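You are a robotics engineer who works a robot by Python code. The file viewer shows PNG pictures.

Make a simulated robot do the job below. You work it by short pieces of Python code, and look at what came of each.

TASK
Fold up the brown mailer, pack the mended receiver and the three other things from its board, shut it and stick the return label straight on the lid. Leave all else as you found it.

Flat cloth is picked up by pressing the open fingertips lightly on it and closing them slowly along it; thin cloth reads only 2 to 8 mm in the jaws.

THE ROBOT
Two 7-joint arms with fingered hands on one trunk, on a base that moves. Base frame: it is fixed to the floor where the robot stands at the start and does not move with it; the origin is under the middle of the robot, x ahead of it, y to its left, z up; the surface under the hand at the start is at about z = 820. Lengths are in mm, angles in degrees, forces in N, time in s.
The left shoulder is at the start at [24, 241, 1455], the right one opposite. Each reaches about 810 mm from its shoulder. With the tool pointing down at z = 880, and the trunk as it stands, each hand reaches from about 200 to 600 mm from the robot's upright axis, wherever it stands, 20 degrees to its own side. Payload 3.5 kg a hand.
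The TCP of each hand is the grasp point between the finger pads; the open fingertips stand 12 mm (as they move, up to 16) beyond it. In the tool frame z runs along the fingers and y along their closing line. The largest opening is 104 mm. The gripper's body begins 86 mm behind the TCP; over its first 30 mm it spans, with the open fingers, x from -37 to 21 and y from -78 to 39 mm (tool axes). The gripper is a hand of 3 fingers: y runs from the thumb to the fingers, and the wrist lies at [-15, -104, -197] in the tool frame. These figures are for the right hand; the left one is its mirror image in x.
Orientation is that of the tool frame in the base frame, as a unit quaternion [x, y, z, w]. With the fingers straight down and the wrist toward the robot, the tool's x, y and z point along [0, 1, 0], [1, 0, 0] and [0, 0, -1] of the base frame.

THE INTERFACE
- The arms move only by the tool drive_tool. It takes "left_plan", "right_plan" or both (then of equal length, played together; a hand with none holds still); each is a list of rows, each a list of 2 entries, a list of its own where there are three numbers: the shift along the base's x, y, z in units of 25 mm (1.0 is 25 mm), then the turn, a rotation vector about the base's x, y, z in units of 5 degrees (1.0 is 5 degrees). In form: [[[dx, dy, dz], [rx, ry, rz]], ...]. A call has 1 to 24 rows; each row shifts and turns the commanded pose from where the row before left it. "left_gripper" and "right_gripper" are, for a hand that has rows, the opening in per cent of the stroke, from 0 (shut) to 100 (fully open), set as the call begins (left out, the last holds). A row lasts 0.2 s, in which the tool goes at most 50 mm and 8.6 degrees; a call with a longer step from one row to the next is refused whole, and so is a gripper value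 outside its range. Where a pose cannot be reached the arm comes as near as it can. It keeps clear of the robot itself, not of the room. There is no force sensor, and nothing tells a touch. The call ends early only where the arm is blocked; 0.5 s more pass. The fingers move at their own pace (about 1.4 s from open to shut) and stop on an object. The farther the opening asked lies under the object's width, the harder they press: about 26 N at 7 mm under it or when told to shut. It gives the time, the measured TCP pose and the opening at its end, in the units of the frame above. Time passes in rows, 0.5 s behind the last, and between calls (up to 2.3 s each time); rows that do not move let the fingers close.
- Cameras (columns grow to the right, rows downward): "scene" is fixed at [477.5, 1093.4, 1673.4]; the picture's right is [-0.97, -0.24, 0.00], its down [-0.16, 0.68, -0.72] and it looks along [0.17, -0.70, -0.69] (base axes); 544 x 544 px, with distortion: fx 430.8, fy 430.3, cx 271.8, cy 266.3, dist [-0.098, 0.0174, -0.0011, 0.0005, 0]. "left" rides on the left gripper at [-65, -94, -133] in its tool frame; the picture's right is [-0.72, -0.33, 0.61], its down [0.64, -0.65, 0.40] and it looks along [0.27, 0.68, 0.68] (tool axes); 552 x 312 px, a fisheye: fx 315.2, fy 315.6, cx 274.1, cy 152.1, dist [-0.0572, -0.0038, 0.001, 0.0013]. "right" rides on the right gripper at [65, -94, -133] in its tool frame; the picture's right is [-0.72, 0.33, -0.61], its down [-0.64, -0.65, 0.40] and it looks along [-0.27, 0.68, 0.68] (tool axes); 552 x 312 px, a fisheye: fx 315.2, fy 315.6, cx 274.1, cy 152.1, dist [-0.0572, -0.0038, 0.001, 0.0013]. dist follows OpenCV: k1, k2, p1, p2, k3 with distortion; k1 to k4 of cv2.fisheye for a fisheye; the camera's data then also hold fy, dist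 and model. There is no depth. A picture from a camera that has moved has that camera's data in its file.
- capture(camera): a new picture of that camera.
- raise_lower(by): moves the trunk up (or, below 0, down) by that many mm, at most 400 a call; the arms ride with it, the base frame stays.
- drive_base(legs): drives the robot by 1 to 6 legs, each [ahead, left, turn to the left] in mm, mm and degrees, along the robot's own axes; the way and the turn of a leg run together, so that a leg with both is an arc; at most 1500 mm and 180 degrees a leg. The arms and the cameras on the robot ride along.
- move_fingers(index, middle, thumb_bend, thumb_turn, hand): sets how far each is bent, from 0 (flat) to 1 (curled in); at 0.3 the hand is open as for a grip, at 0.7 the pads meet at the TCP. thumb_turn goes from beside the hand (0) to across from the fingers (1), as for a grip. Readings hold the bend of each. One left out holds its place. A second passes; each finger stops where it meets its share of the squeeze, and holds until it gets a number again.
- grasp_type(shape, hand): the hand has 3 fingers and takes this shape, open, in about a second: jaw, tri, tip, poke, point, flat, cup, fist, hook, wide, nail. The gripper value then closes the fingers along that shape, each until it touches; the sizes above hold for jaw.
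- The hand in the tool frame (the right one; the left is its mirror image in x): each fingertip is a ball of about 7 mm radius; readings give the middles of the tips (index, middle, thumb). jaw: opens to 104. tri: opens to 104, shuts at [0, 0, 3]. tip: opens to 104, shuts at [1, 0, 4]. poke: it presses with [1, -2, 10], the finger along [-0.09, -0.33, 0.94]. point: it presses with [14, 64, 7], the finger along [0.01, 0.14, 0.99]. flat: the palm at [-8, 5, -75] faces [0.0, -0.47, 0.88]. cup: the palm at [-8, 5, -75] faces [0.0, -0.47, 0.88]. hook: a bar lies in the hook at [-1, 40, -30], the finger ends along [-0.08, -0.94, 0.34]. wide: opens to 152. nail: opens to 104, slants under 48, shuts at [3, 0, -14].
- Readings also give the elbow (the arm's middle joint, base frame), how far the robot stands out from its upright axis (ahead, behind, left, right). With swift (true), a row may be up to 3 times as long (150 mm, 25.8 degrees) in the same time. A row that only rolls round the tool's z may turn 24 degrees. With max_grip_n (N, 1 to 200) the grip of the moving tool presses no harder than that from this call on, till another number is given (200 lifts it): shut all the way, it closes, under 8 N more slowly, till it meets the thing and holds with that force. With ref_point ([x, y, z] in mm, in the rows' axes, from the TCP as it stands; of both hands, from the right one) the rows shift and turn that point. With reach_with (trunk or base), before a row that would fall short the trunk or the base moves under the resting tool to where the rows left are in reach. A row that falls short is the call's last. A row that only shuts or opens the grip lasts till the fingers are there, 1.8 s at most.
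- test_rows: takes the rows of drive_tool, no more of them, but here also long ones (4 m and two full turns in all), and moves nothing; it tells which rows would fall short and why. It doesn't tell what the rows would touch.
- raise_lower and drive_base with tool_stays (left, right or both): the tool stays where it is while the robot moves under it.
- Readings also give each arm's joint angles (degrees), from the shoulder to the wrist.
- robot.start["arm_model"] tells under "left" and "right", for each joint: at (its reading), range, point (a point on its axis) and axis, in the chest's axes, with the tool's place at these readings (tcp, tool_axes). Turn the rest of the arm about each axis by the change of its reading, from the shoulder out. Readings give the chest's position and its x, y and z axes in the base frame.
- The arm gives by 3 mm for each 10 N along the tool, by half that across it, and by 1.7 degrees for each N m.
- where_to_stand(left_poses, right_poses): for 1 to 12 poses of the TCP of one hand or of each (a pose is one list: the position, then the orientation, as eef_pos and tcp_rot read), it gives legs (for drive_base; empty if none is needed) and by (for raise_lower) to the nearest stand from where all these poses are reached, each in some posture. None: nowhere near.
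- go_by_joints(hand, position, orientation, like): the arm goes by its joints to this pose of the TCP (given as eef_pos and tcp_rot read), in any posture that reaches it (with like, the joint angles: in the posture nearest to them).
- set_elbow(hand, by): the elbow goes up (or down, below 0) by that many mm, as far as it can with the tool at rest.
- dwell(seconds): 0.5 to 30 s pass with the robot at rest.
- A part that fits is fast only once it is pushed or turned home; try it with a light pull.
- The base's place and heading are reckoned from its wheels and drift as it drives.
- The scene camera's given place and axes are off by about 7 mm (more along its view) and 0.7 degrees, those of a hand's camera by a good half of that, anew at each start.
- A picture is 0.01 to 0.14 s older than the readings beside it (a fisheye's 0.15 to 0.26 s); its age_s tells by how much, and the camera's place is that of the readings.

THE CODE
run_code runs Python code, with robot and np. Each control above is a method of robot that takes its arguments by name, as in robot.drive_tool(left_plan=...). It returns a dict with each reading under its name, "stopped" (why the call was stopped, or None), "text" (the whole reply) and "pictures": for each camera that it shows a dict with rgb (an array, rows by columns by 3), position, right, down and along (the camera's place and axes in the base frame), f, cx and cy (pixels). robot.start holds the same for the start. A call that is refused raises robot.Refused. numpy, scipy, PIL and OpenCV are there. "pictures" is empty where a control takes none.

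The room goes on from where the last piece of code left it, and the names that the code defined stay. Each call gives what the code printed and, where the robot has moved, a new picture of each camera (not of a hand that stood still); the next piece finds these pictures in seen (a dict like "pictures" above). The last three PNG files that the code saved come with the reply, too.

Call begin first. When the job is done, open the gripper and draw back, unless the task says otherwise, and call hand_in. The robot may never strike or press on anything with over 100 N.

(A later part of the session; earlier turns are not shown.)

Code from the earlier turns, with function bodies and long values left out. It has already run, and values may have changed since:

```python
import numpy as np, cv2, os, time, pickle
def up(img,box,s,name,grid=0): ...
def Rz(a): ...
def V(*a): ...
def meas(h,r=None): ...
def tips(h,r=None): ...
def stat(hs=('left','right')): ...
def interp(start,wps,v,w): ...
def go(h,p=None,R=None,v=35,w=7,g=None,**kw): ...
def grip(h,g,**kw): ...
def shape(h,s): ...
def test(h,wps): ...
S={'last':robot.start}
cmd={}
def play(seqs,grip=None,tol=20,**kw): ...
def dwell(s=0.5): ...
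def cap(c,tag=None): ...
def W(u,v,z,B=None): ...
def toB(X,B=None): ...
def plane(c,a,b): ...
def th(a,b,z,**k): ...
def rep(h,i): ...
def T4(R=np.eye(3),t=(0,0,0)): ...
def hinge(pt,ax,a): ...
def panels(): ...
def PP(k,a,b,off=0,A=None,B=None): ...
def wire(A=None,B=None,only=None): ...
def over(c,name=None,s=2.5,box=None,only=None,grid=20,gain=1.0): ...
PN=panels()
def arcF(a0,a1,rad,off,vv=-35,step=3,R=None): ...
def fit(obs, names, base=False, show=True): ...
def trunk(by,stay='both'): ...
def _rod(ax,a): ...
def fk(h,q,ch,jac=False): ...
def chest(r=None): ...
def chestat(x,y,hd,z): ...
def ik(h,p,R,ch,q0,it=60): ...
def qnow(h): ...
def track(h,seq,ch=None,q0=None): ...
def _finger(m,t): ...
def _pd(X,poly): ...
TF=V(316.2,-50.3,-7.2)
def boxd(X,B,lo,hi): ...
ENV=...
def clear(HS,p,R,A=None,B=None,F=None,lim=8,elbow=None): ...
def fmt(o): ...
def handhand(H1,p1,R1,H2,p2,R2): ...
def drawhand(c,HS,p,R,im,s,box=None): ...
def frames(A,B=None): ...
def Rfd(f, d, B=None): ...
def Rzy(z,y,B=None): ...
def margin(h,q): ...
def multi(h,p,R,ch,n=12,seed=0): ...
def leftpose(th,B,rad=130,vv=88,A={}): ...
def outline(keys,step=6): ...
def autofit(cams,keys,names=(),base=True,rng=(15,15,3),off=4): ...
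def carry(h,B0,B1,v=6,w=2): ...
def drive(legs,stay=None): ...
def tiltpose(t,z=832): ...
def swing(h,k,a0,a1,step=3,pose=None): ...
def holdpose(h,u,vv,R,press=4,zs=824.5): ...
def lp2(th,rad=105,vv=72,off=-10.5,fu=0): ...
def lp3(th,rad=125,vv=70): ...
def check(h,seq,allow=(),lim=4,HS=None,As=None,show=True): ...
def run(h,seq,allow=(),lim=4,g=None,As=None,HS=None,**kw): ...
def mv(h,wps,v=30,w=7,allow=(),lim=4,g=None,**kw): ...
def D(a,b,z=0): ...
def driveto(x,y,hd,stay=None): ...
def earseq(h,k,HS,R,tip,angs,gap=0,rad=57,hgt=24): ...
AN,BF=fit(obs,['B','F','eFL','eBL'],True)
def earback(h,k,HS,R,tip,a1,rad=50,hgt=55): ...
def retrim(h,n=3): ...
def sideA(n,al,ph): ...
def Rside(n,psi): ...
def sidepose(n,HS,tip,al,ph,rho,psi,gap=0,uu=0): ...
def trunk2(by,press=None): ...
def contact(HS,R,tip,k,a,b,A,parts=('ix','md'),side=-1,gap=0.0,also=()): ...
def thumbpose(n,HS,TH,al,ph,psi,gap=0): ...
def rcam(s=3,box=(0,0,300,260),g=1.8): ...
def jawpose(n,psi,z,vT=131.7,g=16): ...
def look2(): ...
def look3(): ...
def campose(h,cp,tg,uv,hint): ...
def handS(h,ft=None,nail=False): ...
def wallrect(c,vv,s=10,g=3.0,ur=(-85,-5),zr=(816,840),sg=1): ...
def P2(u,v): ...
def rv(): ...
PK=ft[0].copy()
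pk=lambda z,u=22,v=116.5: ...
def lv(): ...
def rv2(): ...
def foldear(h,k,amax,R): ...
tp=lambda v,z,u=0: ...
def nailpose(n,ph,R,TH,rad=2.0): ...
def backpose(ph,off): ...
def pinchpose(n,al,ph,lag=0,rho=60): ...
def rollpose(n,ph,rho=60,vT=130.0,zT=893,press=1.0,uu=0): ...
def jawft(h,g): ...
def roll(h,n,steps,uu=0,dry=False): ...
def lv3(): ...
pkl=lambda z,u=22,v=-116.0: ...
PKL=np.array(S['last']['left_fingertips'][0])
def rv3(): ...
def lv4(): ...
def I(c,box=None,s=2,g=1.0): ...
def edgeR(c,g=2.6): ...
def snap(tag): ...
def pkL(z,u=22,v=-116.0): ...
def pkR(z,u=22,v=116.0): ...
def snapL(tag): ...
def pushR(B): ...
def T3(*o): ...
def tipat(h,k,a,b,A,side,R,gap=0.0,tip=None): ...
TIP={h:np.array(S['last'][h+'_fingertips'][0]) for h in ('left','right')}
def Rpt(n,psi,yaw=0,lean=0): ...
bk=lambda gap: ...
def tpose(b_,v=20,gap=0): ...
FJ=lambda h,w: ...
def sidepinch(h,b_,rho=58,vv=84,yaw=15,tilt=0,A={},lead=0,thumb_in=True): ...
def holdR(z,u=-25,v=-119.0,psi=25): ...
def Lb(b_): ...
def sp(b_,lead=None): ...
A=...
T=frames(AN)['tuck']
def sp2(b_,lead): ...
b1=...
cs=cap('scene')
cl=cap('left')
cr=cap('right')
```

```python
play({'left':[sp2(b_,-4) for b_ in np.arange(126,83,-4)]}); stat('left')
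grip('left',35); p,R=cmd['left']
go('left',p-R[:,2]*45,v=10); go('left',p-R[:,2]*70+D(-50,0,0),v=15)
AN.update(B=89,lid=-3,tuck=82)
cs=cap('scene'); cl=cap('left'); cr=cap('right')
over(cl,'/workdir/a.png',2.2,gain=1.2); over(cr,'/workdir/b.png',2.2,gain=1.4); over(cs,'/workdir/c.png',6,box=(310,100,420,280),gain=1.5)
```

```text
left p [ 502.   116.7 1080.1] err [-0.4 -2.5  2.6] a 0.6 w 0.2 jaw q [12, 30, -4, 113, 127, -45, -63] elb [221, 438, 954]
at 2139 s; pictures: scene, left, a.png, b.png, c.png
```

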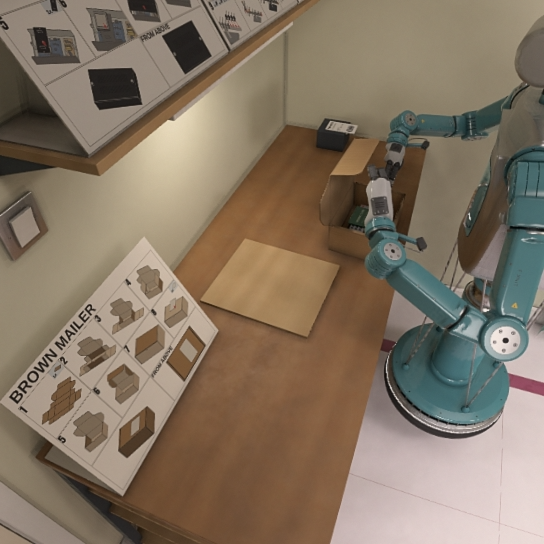

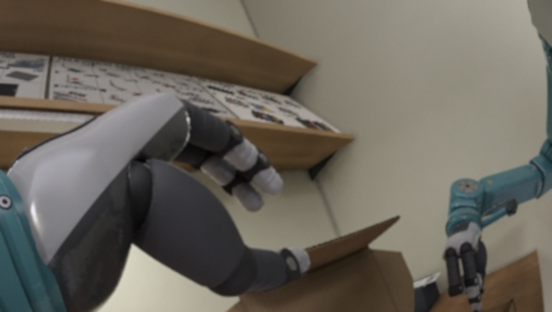

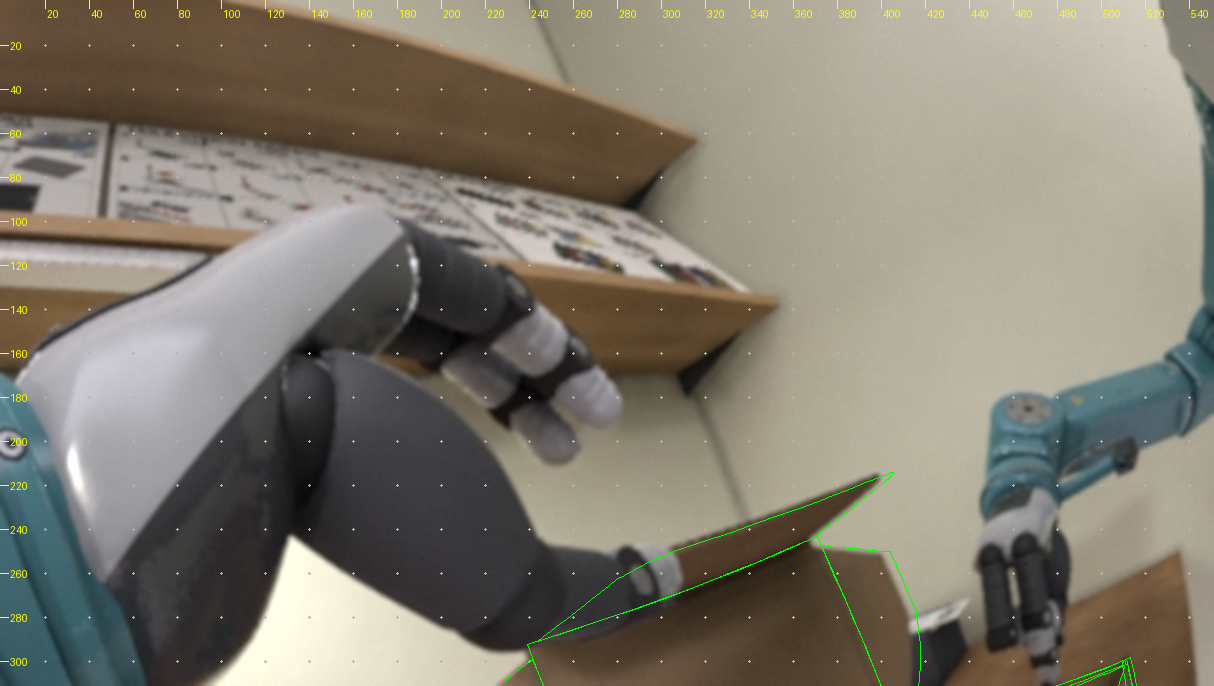

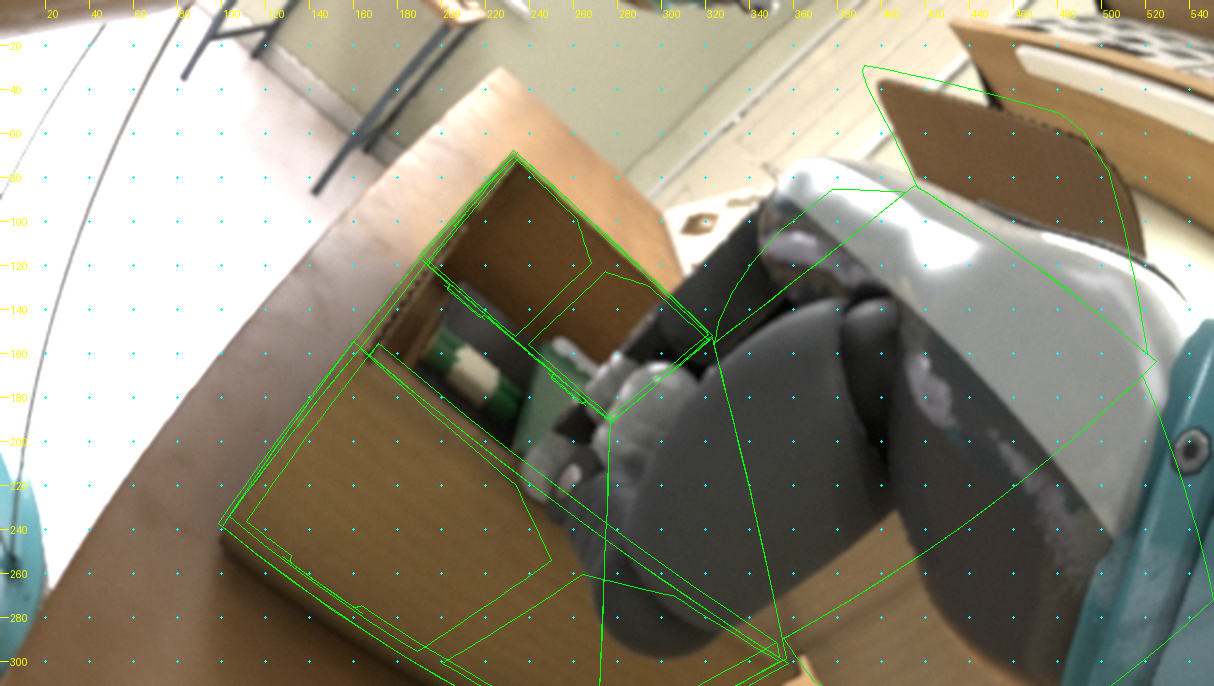

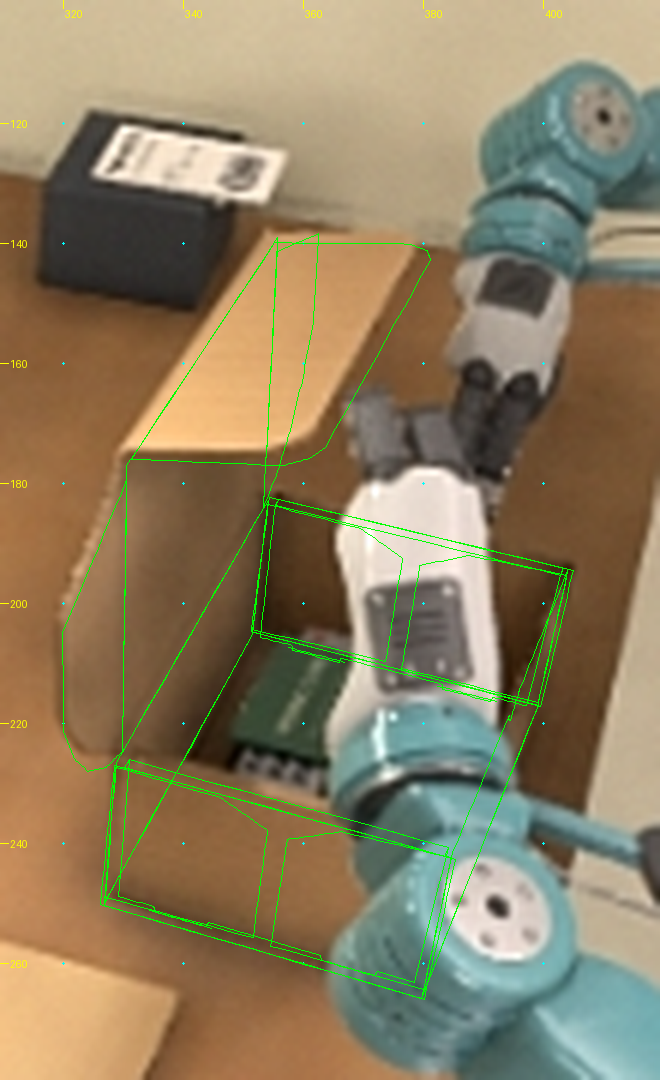

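```python
A,B=fit([(cl,(399,216),'tuck',395,-100),(cl,(368,246),'lid',321,-112.5),(cl,(401,252),'dR',286,-192),(cl,(513,298),'F',-168,-121),(cs,(329.5,174),'lid',321,112.5),(cs,(354,138),'lid',321,-112.5),(cr,(415,84),'lid',321,112.5),(cr,(398,36),'tuck',395,100),(cr,(234,69),'F',-168,121),(cr,(361,303),'B',166.5,-121),(cr,(100,243),'base',-81,-123.5),(cs,(327,248.5),'base',81,123.5)],['B','lid','tuck'],True)
BF=B; AN.update(A); L0=AN['lid']; B0=AN['B']
mv('left',[(W(-30,250,1040),Rpt('L',55,10))],v=25)
shape('left','poke'); grip('left',0)
TIP['left']=PKL; TIP['right']=PK
def dA(n,b_): return {'d'+n:b_,'B':B0,'lid':L0+float(np.interp(b_,[0,22,45,90,120,140],[0,12,11,2,-7,-14]))}
def dpose(n,b_,gap=0,a=228,psi=60):
    s=1 if n=='L' else -1; h='left' if n=='L' else 'right'
    R=Rpt(n,psi,float(np.interp(b_,[0,60,100,140],[-8,-8,10,35])))
    return tipat(h,'d'+n,a,s*np.interp(b_,[0,90,140],[177,172,168]),dA(n,b_),-1,R,gap)
HL=handS('left'); HR=handS('right')
def holdC(n,z,u=-36,v=42):
    s=1 if n=='L' else -1; R=Rpt(n,18,25); return (W(u,s*v,z)-R@(PKL if n=='L' else PK),R)
print('hold',fmt(clear(HR,*holdC('R',862),lim=20)))
for b_ in (0,22,45,70,90,120,140):
    p,R=dpose('L',b_); print(b_,toB(p+R@PKL),fmt(clear(HL,p,R,A=dict(AN,**dA('L',b_)),lim=15)),handhand(HL,p,R,HR,*holdC('R',862)))
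p0,R0=dpose('L',0,gap=10)
wl=[(p0+D(-40,60,10),R0),(p0+D(0,45,0),R0),(p0,R0)]
print(test('left',wl+[dpose('L',b_) for b_ in (22,45,70,90,120,140)])); print(check('left',interp(cmd['left'],wl,20,7)))
print(test('right',[holdR(960),holdC('R',950),holdC('R',858)]))
```

```text
{'B': 86.8, 'lid': -1.3, 'tuck': 79.7} [447.8  39.5 -10.4] res [0.7 1.4 0.3 2.6 2.6 0.7 2.6 1.1 0.7 0.3 1.  1.6]
left ik 0 margin 25 hands (278, 'ix3', 'md1') | 
hold ix3/remote:-7 th1/F:-3 th2/F:-1 ix2/remote:-0 ix3/recv:-0 th1/iR:1 th1/sR:3 th2/iR:3 th2/sR:5
0 [ 98.7 177.  971.4] ix2/dL:-2 ix3/dL:-0 ix1/dL:3 md1/dL:11 md2/dL:11 (231, 'ix3', 'md1')
22 [ 61.6 174.7 969.9] ix3/dL:1 ix2/dL:6 ix1/dL:14 (214, 'ix3', 'md1')
45 [ 40.5 163.1 967.8] ix3/dL:1 ix2/dL:9 (195, 'ix3', 'ix1')
70 [ 29.1 142.2 970.9] ix3/dL:1 ix2/dL:10 (172, 'ix3', 'ix1')
90 [ 27.6 122.  974.9] ix3/dL:0 ix2/dL:11 (153, 'ix3', 'ix1')
120 [ 43.5  92.2 981.9] ix3/dL:0 ix2/dL:12 (133, 'ix3', 'md1')
140 [ 63.1  76.1 982.8] ix3/dL:-0 ix2/dL:14 (129, 'ix3', 'md1')
left hand would fall short: row 2, 3 (row 2: joint 6 at its end (1 is at the shoulder); short by 40.0 mm and 0.0 degrees; another posture of the arm reaches the last pose; with reach_with the robot looks for a place from which the rows are in reach)
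left fingertips at the last pose, as now bent (base frame): [[525.0, 103.0, 982.0], [516.0, 149.0, 1004.0], [505.0, 137.0, 1001.0]]
left ik 47 margin 2 hands (289, 'ix3', 'md1') | ix2/dL:8 ix3/dL:10 ix1/dL:10
False
every row is in reach
right fingertips at the last pose, as now bent (base frame): [[399.0, -3.0, 858.0], [402.0, -21.0, 905.0], [390.0, -11.0, 899.0]]
at 2143 s; pictures: scene, left
```

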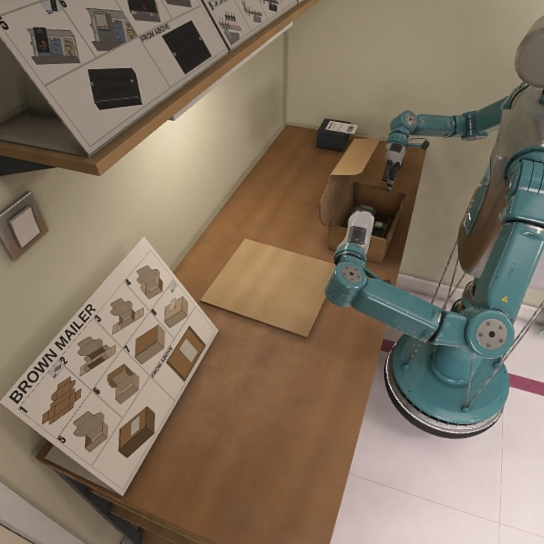

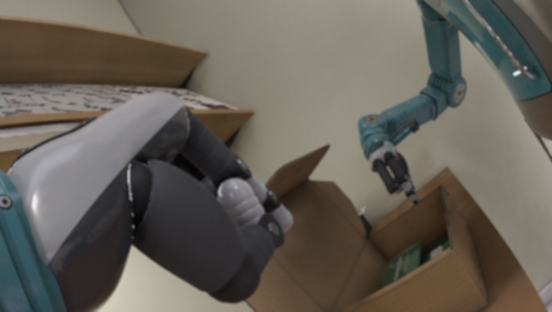

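```python
def Rhook(n,yaw,e):
    s=1 if n=='L' else -1; M=Rz(s*yaw)
    return Rzy(M@V(0,-s*np.cos(np.radians(e)),-np.sin(np.radians(e))),M@V(1,0,0))
def dpose(n,b_,gap=0,a=230):
    s=1 if n=='L' else -1; h='left' if n=='L' else 'right'
    R=Rhook(n,float(np.interp(b_,[0,45,90,140],[5,10,30,62])),float(np.interp(b_,[0,90,140],[25,25,15])))
    return tipat(h,'d'+n,a,s*np.interp(b_,[0,90,140],[176,172,168]),dA(n,b_),-1,R,gap)
def holdC(n,z,u=-33,v=45):
    s=1 if n=='L' else -1; R=Rpt(n,8,0,-8); return (W(u,s*v,z)-R@(PKL if n=='L' else PK),R)
ENV['remote']=(BF,(-13,-73,855),(48,78,873)); ENV['batt']=(BF,(-52,-13,855),(-5,11,866)); ENV['recv']=(BF,(-55,-77,824),(52,83,855))
print('hold',fmt(clear(HR,*holdC('R',862),lim=20)))
for b_ in (0,22,45,70,90,120,140):
    p,R=dpose('L',b_); print(b_,toB(p+R@PKL),fmt(clear(HL,p,R,A=dict(AN,**dA('L',b_)),lim=15)),handhand(HL,p,R,HR,*holdC('R',862)))
p0,R0=dpose('L',0,gap=9)
wl=[(p0+D(-60,70,20),R0),(p0+D(0,45,0),R0),(p0,R0)]
print(test('left',wl+[dpose('L',b_) for b_ in (22,45,70,90,120,140)])); print(check('left',interp(cmd['left'],wl,20,7)))
for (q,e,P) in track('left',interp(cmd['left'],wl+[dpose('L',b_) for b_ in (22,45,70,90,120,140)],20,7))[::4]: print(q.round(),round(e),toB(P[3]).round())
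print(test('right',[holdR(960),holdC('R',950),holdC('R',858)]))
```

```text
hold th1/iR:-0 th1/sR:0 ix3/recv:1 th2/iR:2 th2/sR:2 th1/eFR:7 th1/oR:8 th2/eFR:9 th2/oR:10
0 [ 98.9 176.  973.4] ix3/dL:-1 ix2/dL:3 th3/dL:13 md2/dL:14 md3/dL:15 (218, 'ix3', 'md1')
22 [ 61.6 174.  971.9] ix3/dL:-2 ix2/dL:10 (198, 'ix3', 'md1')
45 [ 40.7 162.7 969.8] ix3/dL:-1 ix2/dL:14 (180, 'ix3', 'md1')
70 [ 29.2 142.1 972.9] ix3/dL:-1 ix2/dL:15 (157, 'ix3', 'md1')
90 [ 27.7 122.  976.9] ix3/dL:-1 (138, 'ix3', 'md1')
120 [ 43.9  92.2 983.9] ix3/dL:-1 (108, 'th1', 'md1')
140 [ 63.7  76.1 984.7] ix3/dL:-1 (80, 'th1', 'md1')
every row is in reach
left fingertips at the last pose, as now bent (base frame): [[524.0, 101.0, 984.0], [482.0, 130.0, 986.0], [490.0, 124.0, 999.0]]
left ik 0 margin 27 hands (287, 'ix3', 'md1') | ix3/dL:8
True
[  4.  47.  16.  99. 137. -80. -70.] 0 [-329.  431. 1010.]
[  0.  43.  18. 102. 128. -69. -44.] 0 [-343.  419.  997.]
[ -3.  45.  17. 106. 118. -56. -16.] 0 [-355.  426. 1004.]
[ -4.  54.  10. 110. 106. -44.  20.] 0 [-351.  454. 1038.]
[ 14.  49.  -6.  99.  99. -44.  21.] 0 [-291.  430. 1016.]
[ 12.  48.  -9. 108.  88. -38.  33.] 0 [-300.  428. 1012.]
[ -4.  51.  -3. 122.  74. -31.  48.] 0 [-353.  438. 1018.]
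[-10.  22.  -3. 140.  21. -48.  76.] 0 [-402.  316.  935.]
[-15. -14. -16. 135. -29. -39.  88.] 0 [-431.  126.  932.]
every row is in reach
right fingertips at the last pose, as now bent (base frame): [[405.0, -8.0, 860.0], [409.0, -14.0, 909.0], [395.0, -11.0, 901.0]]
at 2143 s; pictures: scene
```

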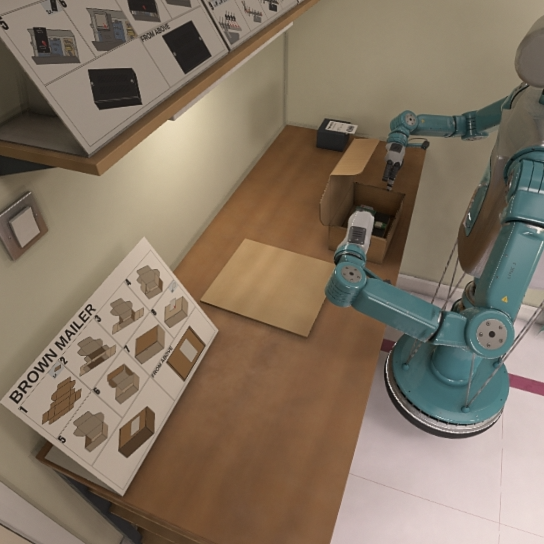

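```python
import inspect
import types
names=[k for k,v in globals().items() if isinstance(v,types.FunctionType)]
print(names)
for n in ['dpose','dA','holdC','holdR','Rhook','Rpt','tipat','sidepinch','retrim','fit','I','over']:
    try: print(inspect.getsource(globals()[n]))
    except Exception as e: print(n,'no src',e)
print(AN,BF)
cs=cap('scene'); cl=cap('left'); cr=cap('right')
up(cs,(100,100,460,400),3,'a.png'); up(cl,None,2,'b.png'); up(cr,None,2,'c.png')
stat()
```

```text
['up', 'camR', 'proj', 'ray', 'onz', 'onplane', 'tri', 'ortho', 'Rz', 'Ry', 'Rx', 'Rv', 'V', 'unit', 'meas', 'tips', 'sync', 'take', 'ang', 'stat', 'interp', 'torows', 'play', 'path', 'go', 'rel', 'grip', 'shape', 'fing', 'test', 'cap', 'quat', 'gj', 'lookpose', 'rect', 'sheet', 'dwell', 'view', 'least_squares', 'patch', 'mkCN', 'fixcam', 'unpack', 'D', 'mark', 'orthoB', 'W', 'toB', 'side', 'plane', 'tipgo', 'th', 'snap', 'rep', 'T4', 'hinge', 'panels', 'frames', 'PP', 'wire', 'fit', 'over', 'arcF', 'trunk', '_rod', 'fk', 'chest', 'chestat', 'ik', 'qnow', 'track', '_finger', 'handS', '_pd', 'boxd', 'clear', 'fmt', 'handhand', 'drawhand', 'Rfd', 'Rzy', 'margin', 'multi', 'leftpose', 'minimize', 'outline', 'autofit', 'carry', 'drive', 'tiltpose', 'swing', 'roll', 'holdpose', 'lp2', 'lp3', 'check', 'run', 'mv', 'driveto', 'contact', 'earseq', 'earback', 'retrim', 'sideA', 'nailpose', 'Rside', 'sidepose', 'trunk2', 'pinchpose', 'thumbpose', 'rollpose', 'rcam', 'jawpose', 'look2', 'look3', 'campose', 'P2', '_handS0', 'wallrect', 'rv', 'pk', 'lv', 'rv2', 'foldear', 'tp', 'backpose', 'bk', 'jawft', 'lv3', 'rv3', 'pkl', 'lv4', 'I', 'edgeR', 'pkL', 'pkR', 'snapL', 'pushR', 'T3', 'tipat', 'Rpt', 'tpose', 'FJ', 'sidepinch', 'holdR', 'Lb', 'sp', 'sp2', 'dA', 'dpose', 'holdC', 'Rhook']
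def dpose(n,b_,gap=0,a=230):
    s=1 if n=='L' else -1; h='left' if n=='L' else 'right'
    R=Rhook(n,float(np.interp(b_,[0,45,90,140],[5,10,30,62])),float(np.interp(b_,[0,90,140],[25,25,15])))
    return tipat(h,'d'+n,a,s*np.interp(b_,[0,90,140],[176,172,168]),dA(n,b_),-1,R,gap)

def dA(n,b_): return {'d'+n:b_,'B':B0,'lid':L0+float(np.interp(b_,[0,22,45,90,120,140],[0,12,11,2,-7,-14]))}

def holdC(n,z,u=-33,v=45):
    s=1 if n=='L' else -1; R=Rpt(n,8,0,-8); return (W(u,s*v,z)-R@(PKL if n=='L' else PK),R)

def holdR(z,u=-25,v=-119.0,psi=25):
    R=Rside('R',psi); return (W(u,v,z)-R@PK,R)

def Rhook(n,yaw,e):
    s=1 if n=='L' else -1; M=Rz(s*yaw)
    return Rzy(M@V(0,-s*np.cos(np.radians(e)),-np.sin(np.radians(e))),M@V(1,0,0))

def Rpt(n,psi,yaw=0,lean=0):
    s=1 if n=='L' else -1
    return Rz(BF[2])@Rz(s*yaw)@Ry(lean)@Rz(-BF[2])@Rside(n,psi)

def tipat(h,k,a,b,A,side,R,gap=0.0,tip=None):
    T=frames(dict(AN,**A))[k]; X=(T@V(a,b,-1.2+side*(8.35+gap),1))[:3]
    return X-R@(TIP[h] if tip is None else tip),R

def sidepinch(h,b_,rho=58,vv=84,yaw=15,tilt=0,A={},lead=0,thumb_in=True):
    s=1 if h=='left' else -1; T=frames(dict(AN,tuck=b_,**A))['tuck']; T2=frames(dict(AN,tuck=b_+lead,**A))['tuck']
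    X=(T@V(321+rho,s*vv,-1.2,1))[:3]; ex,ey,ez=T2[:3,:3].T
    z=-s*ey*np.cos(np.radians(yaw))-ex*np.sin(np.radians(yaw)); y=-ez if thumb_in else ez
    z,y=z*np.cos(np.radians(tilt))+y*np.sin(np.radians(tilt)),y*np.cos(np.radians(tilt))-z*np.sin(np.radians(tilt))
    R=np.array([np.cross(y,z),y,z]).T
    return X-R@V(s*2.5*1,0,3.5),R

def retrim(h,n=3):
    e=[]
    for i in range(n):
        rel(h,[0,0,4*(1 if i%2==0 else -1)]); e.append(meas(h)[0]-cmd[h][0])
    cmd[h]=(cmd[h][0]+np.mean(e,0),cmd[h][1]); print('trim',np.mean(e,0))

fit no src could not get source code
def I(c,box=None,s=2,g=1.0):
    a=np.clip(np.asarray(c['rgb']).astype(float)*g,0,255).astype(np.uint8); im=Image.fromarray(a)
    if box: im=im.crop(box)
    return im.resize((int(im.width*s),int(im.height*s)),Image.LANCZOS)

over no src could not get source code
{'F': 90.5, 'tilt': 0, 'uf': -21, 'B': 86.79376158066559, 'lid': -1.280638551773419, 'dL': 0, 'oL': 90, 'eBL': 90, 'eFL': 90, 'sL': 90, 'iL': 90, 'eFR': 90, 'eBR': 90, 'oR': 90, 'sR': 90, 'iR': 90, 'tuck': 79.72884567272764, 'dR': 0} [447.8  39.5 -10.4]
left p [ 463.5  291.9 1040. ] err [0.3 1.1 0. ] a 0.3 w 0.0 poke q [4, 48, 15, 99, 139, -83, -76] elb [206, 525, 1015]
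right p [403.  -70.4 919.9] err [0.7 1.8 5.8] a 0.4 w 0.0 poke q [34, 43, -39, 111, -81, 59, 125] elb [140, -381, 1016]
at 2143 s; pictures: a.png, b.png, c.png
```

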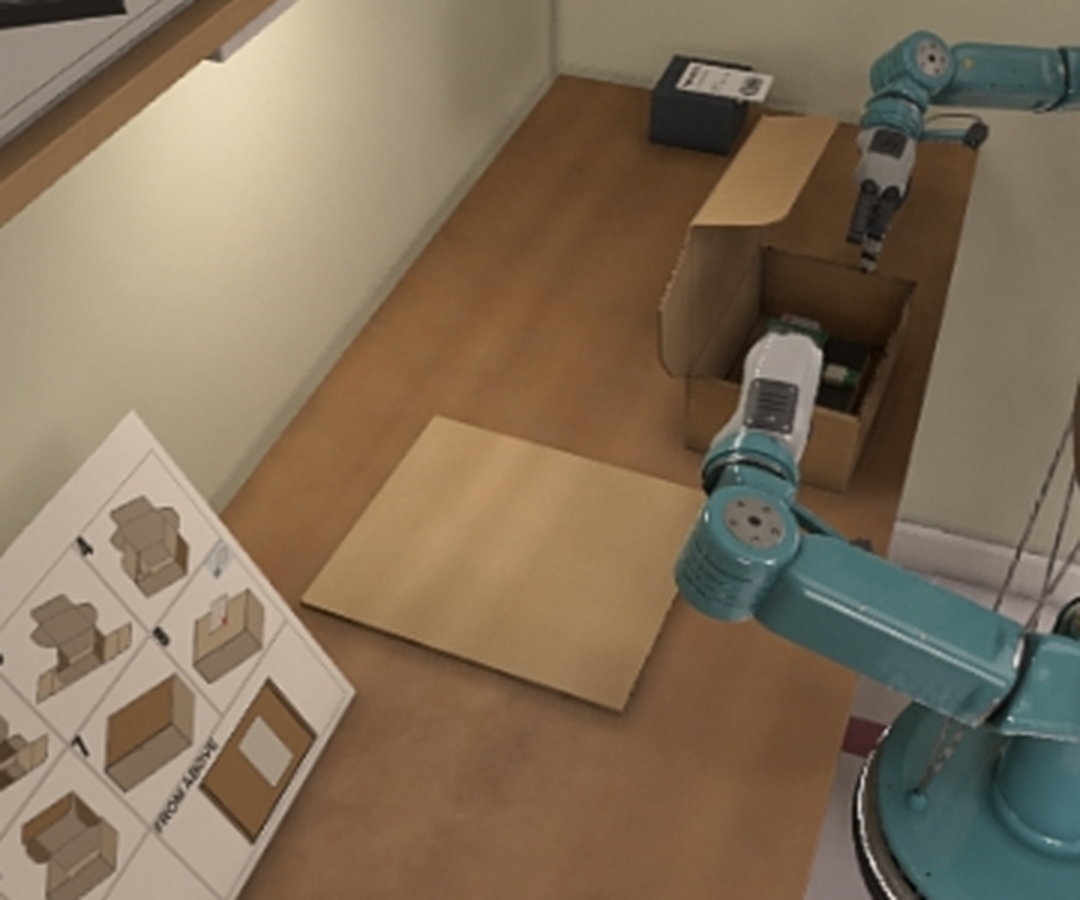

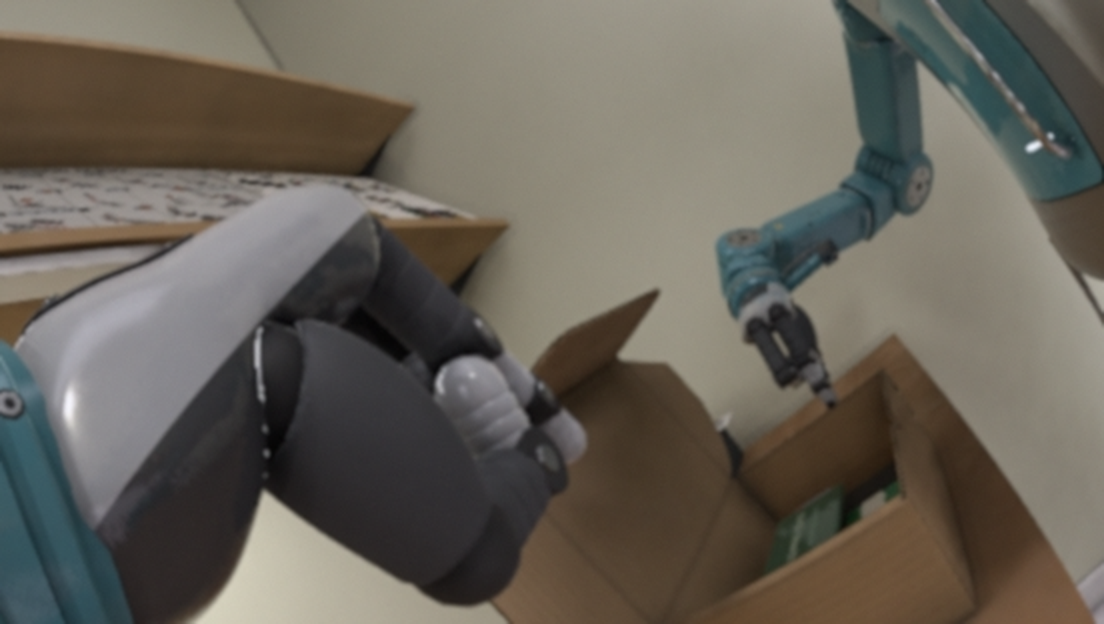

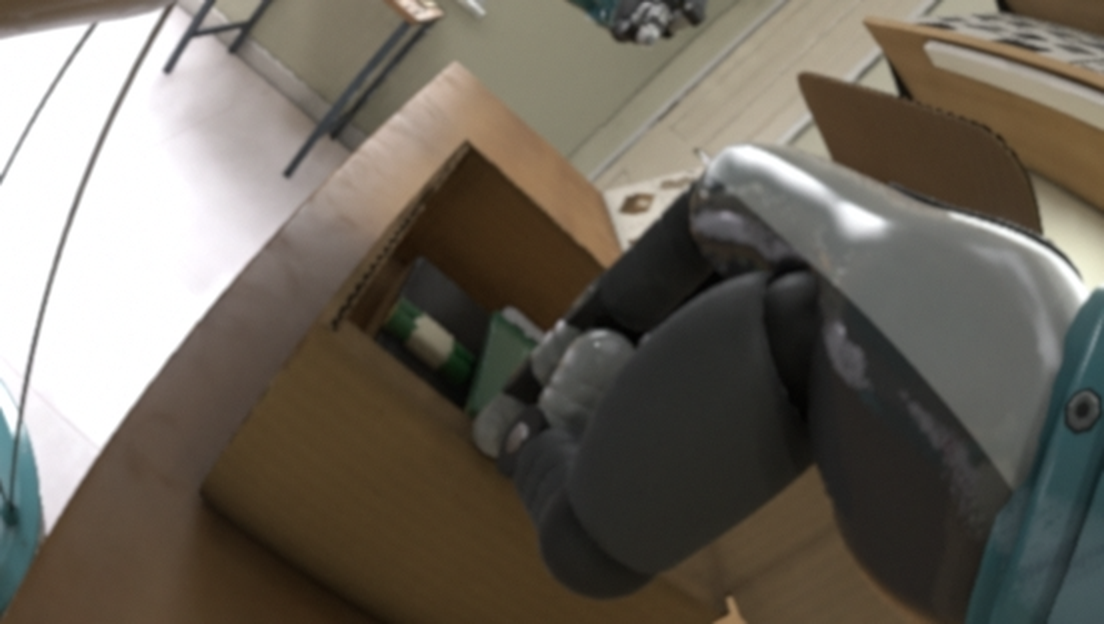

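```python
for k,v in PN.items(): print(k,v[0],np.round(v[1],1),v[2],np.round(np.array(v[3]),1).tolist())
print([(toB(p),np.round(Rz(-BF[2])@R[:,2],2).tolist()) for p,R in wl])
print(ENV.keys(),L0,B0,PK,PKL,TIP)
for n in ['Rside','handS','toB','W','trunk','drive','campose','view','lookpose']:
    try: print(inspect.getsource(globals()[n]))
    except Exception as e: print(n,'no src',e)
```

```text
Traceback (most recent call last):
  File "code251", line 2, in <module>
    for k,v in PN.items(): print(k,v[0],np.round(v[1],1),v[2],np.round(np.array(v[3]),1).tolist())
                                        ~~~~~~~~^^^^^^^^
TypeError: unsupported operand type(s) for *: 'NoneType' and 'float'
at 2143 s; pictures: none, as the robot has not moved
```

```python
for k,v in PN.items(): print(k,v[0],v[1],v[2],np.round(np.array(v[3]),1).tolist())
print([(toB(p),np.round(Rz(-BF[2])@R[:,2],2).tolist()) for p,R in wl])
print(ENV.keys(),L0,B0,PK,PKL,TIP)
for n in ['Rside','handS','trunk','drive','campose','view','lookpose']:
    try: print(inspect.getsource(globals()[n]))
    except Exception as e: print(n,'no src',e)
seq=interp(cmd['left'],wl,25,6)
bs=list(range(0,141,5))
seq2=[dpose('L',b) for b in bs]
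o=track('left',seq+seq2)[len(seq):]
HS=handS('left'); HO=handS('right'); po,Ro=meas('right')
for b,(p,R),(q,e,P) in zip(bs,seq2,o):
    if b%10==0: print(b,toB(p+R@TIP['left']),np.round(q).astype(int).tolist(),'%.0f'%e,toB(P[3]),fmt(clear(HS,p,R,A=dict(AN,**dA('L',b)),lim=8)),handhand(HS,p,R,HO,po,Ro))
```

```text
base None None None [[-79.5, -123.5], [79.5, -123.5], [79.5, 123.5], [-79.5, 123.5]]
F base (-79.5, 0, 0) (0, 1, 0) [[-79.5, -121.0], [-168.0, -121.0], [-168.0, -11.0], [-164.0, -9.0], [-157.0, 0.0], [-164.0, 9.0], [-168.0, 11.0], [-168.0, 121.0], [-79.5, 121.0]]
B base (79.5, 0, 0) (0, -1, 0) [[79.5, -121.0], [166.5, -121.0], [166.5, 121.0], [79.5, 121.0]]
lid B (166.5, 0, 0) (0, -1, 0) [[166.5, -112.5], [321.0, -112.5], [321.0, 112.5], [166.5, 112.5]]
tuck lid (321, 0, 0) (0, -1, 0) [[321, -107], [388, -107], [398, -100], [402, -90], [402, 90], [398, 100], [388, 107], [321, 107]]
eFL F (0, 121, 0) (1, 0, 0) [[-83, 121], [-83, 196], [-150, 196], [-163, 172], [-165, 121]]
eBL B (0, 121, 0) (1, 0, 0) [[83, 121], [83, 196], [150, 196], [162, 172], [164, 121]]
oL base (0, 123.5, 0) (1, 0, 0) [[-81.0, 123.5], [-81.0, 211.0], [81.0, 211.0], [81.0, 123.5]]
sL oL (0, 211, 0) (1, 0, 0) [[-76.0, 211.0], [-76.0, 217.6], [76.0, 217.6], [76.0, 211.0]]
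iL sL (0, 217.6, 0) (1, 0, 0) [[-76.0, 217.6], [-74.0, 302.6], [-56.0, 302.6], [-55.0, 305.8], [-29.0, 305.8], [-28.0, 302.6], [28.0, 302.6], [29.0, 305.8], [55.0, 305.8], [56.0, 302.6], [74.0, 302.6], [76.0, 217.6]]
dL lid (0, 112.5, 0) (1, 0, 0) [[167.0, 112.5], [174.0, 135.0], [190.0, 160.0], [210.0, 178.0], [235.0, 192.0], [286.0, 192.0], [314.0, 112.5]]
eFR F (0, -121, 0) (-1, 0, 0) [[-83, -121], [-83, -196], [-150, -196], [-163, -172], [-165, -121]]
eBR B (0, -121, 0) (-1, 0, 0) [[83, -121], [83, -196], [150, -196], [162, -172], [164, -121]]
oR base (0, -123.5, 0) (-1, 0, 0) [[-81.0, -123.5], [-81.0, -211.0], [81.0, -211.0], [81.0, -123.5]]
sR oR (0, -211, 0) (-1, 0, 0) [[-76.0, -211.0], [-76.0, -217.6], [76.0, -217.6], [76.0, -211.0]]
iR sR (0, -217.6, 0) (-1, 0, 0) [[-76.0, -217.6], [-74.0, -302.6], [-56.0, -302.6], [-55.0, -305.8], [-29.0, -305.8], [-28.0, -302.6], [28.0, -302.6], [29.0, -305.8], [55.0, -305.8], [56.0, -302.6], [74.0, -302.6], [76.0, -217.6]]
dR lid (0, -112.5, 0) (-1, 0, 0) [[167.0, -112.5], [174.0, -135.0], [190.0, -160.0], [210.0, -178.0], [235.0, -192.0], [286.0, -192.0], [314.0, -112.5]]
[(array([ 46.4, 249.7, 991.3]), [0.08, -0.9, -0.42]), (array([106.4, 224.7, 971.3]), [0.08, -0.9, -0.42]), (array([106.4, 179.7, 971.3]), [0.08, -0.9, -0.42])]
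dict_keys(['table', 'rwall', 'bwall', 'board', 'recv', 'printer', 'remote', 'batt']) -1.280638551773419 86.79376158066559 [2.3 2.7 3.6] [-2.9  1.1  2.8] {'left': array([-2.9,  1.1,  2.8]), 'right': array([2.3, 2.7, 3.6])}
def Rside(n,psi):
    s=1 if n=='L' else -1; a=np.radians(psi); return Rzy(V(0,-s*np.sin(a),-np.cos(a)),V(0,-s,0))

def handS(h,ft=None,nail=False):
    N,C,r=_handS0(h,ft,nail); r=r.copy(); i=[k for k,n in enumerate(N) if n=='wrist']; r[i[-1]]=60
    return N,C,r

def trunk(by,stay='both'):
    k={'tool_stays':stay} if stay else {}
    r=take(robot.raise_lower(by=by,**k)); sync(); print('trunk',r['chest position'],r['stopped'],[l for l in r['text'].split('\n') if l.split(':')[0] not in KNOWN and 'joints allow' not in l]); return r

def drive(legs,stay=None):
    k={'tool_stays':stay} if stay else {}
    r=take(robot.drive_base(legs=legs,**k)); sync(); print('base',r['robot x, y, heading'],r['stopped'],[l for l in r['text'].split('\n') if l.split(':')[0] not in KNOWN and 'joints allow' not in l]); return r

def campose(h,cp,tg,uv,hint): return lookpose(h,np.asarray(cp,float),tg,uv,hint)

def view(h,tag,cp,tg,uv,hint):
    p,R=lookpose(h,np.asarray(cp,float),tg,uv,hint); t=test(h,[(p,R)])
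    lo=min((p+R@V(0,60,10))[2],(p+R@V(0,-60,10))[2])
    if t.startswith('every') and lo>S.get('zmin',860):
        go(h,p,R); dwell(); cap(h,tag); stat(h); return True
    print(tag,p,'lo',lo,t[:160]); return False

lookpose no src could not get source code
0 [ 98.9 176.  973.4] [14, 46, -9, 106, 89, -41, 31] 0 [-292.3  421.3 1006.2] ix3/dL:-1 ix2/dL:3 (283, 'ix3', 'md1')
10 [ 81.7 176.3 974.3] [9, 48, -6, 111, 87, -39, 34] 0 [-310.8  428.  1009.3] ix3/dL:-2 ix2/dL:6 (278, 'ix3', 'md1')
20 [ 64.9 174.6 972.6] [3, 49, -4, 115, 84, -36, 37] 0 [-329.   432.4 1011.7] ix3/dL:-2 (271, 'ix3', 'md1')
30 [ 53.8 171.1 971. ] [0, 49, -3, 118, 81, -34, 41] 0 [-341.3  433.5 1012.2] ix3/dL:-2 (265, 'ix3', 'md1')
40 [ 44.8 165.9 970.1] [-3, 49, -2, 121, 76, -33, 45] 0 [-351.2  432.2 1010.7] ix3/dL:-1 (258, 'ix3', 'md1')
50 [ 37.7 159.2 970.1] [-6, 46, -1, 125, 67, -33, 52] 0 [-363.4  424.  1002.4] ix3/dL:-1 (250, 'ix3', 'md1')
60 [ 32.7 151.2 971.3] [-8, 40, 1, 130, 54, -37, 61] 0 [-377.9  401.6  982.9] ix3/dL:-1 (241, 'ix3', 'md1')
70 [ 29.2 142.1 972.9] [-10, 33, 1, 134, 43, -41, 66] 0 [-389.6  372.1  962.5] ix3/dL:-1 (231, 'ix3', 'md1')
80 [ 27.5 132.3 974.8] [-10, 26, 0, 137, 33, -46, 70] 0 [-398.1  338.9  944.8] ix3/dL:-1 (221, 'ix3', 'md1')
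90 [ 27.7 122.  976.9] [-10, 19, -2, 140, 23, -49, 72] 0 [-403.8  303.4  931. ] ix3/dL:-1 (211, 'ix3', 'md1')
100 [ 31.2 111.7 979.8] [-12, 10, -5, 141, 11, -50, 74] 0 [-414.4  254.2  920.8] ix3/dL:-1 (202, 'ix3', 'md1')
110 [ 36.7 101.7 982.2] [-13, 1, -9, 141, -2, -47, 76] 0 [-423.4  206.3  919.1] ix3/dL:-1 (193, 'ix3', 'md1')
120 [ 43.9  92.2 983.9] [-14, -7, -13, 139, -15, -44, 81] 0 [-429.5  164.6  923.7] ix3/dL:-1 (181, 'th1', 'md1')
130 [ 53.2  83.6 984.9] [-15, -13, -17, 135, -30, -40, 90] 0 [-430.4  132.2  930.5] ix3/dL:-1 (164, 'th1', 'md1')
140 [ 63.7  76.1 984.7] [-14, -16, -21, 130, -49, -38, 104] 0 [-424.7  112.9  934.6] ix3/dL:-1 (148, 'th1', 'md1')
at 2143 s; pictures: none, as the robot has not moved
```

```python
print({k:ENV[k][1:] for k in ('recv','remote','batt')})
HS=handS('right')
for psi in (-4,0,4,8):
  for v in (38,45):
    for lean in (-8,-3):
        R=Rpt('R',psi,0,lean); p=W(-33,-v,862)-R@PK
        q,e,P=track('right',interp(cmd['right'],[(p+V(0,0,90),R),(p,R)],20,6))[-1]
        print(psi,v,lean,np.round(q).astype(int).tolist(),'%.0f'%e,toB(P[3],TF),fmt(clear(HS,p,R,lim=12)),'|',fmt({k:d for k,d in clear(HS,p,R,A=dict(AN,**dA('L',22)),lim=20).items() if k[1] in('tuck','lid','dR')}))
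```

```text
{'recv': ((-55, -77, 824), (52, 83, 855)), 'remote': ((-13, -73, 855), (48, 78, 873)), 'batt': ((-52, -13, 855), (-5, 11, 866))}
-4 38 -8 [40, 20, -53, 113, -130, 80, 153] 0 [ -78.  -243.6  978.9] ix3/recv:3 | wrist/tuck:-17
-4 38 -3 [44, 21, -55, 109, -123, 79, 154] 0 [ -63.  -247.5  992.1] wrist/tuck:-2 ix3/recv:3 | wrist/tuck:-28
-4 45 -8 [40, 22, -53, 114, -129, 80, 152] 0 [ -79.6 -250.5  980.6] ix3/recv:3 | wrist/tuck:-12
-4 45 -3 [44, 22, -55, 110, -122, 79, 154] 0 [ -64.6 -254.3  993.9] wrist/tuck:2 ix3/recv:3 | wrist/tuck:-23
0 38 -8 [39, 23, -52, 114, -127, 76, 150] 0 [ -86.2 -254.6  977.8] ix3/recv:2 | wrist/tuck:-7
0 38 -3 [42, 23, -54, 110, -121, 76, 151] 0 [ -72.1 -257.2  989.3] ix3/recv:2 wrist/tuck:8 | wrist/tuck:-17
0 45 -8 [39, 24, -52, 114, -126, 76, 150] 0 [ -87.9 -261.4  979.8] ix3/recv:2 th1/iR:11 th1/sR:11 | wrist/tuck:-1
0 45 -3 [43, 24, -54, 111, -120, 75, 151] 0 [ -73.8 -263.9  991.3] ix3/recv:2 th1/iR:11 th1/sR:12 | wrist/tuck:-11
4 38 -8 [37, 25, -51, 114, -124, 72, 147] 0 [ -94.5 -264.7  977. ] ix3/recv:2 th1/iR:11 | wrist/tuck:5
4 38 -3 [41, 25, -53, 110, -118, 71, 149] 0 [ -80.7 -266.8  987.6] ix3/recv:2 th1/iR:12 | wrist/tuck:-3
4 45 -8 [37, 26, -51, 114, -123, 71, 147] 0 [ -96.2 -271.5  979.3] ix3/recv:2 th1/iR:5 th1/sR:6 th2/iR:7 th2/sR:8 | wrist/tuck:11
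4 45 -3 [41, 26, -53, 111, -117, 71, 148] 0 [ -82.4 -273.5  989.9] ix3/recv:2 th1/iR:6 th1/sR:6 th2/iR:8 th2/sR:8 | wrist/tuck:3
8 38 -8 [36, 27, -50, 114, -120, 67, 144] 0 [-102.  -274.8  977.4] ix3/recv:1 th1/iR:6 th1/sR:7 th2/iR:8 th2/sR:9 | wrist/tuck:17
8 38 -3 [39, 27, -52, 110, -115, 67, 145] 0 [ -88.8 -276.3  986.9] ix3/recv:1 th1/iR:6 th1/sR:7 th2/iR:8 th2/sR:9 | wrist/tuck:11
8 45 -8 [36, 28, -50, 114, -119, 66, 144] 0 [-103.8 -281.5  980.1] th1/iR:-0 th1/sR:0 ix3/recv:1 th2/iR:2 th2/sR:2 th1/eFR:7 th1/oR:8 th2/eFR:9 th2/oR:10 | 
8 45 -3 [39, 28, -52, 111, -114, 67, 145] 0 [ -90.6 -282.8  989.4] th1/iR:0 th1/sR:1 ix3/recv:1 th2/iR:2 th2/sR:3 th1/eFR:8 th1/oR:8 th2/eFR:10 th2/oR:10 | wrist/tuck:17
at 2143 s; pictures: none, as the robot has not moved
```

```python
def holdC(n,z,u=-31,v=38,psi=6,lean=-13):
    s=1 if n=='L' else -1; R=Rpt(n,psi,0,lean); return (W(u,s*v,z)-R@(PKL if n=='L' else PK),R)
p,R=holdC('R',862)
print(fmt(clear(HS,p,R,lim=15)),'|',fmt({k:d for k,d in clear(HS,p,R,A=dict(AN,**dA('L',22)),lim=30).items() if k[1] in('tuck','lid','dR')}))
go('right',*holdR(940,v=-117),v=6)
mv('right',[holdC('R',945),holdC('R',900),holdC('R',874)],v=12,w=4,lim=3)
dwell(0.5); stat('right')
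cl=cap('left'); cr=cap('right'); cs=cap('scene')
over(cl,'b.png',3,(250,130,552,312),grid=0,gain=1.5); over(cr,'c.png',3,(80,0,400,250),grid=0,gain=1.3); over(cs,'a.png',6,(300,120,440,280),grid=0)
```

```text
ix3/recv:1 th1/iR:8 th1/sR:9 th2/iR:10 th2/sR:11 ix3/remote:12 | wrist/tuck:20
right ik 0 margin 15 hands (241, 'md1', 'ix3') | ix3/remote:11 ix3/recv:12
right p [410.4   4.  878.3] err [-1.  -0.4  0.6] a 0.1 w 0.0 poke q [42, 30, -58, 118, -125, 63, 152] elb [195, -330, 999]
at 2148 s; pictures: scene, right, b.png, c.png, a.png
```

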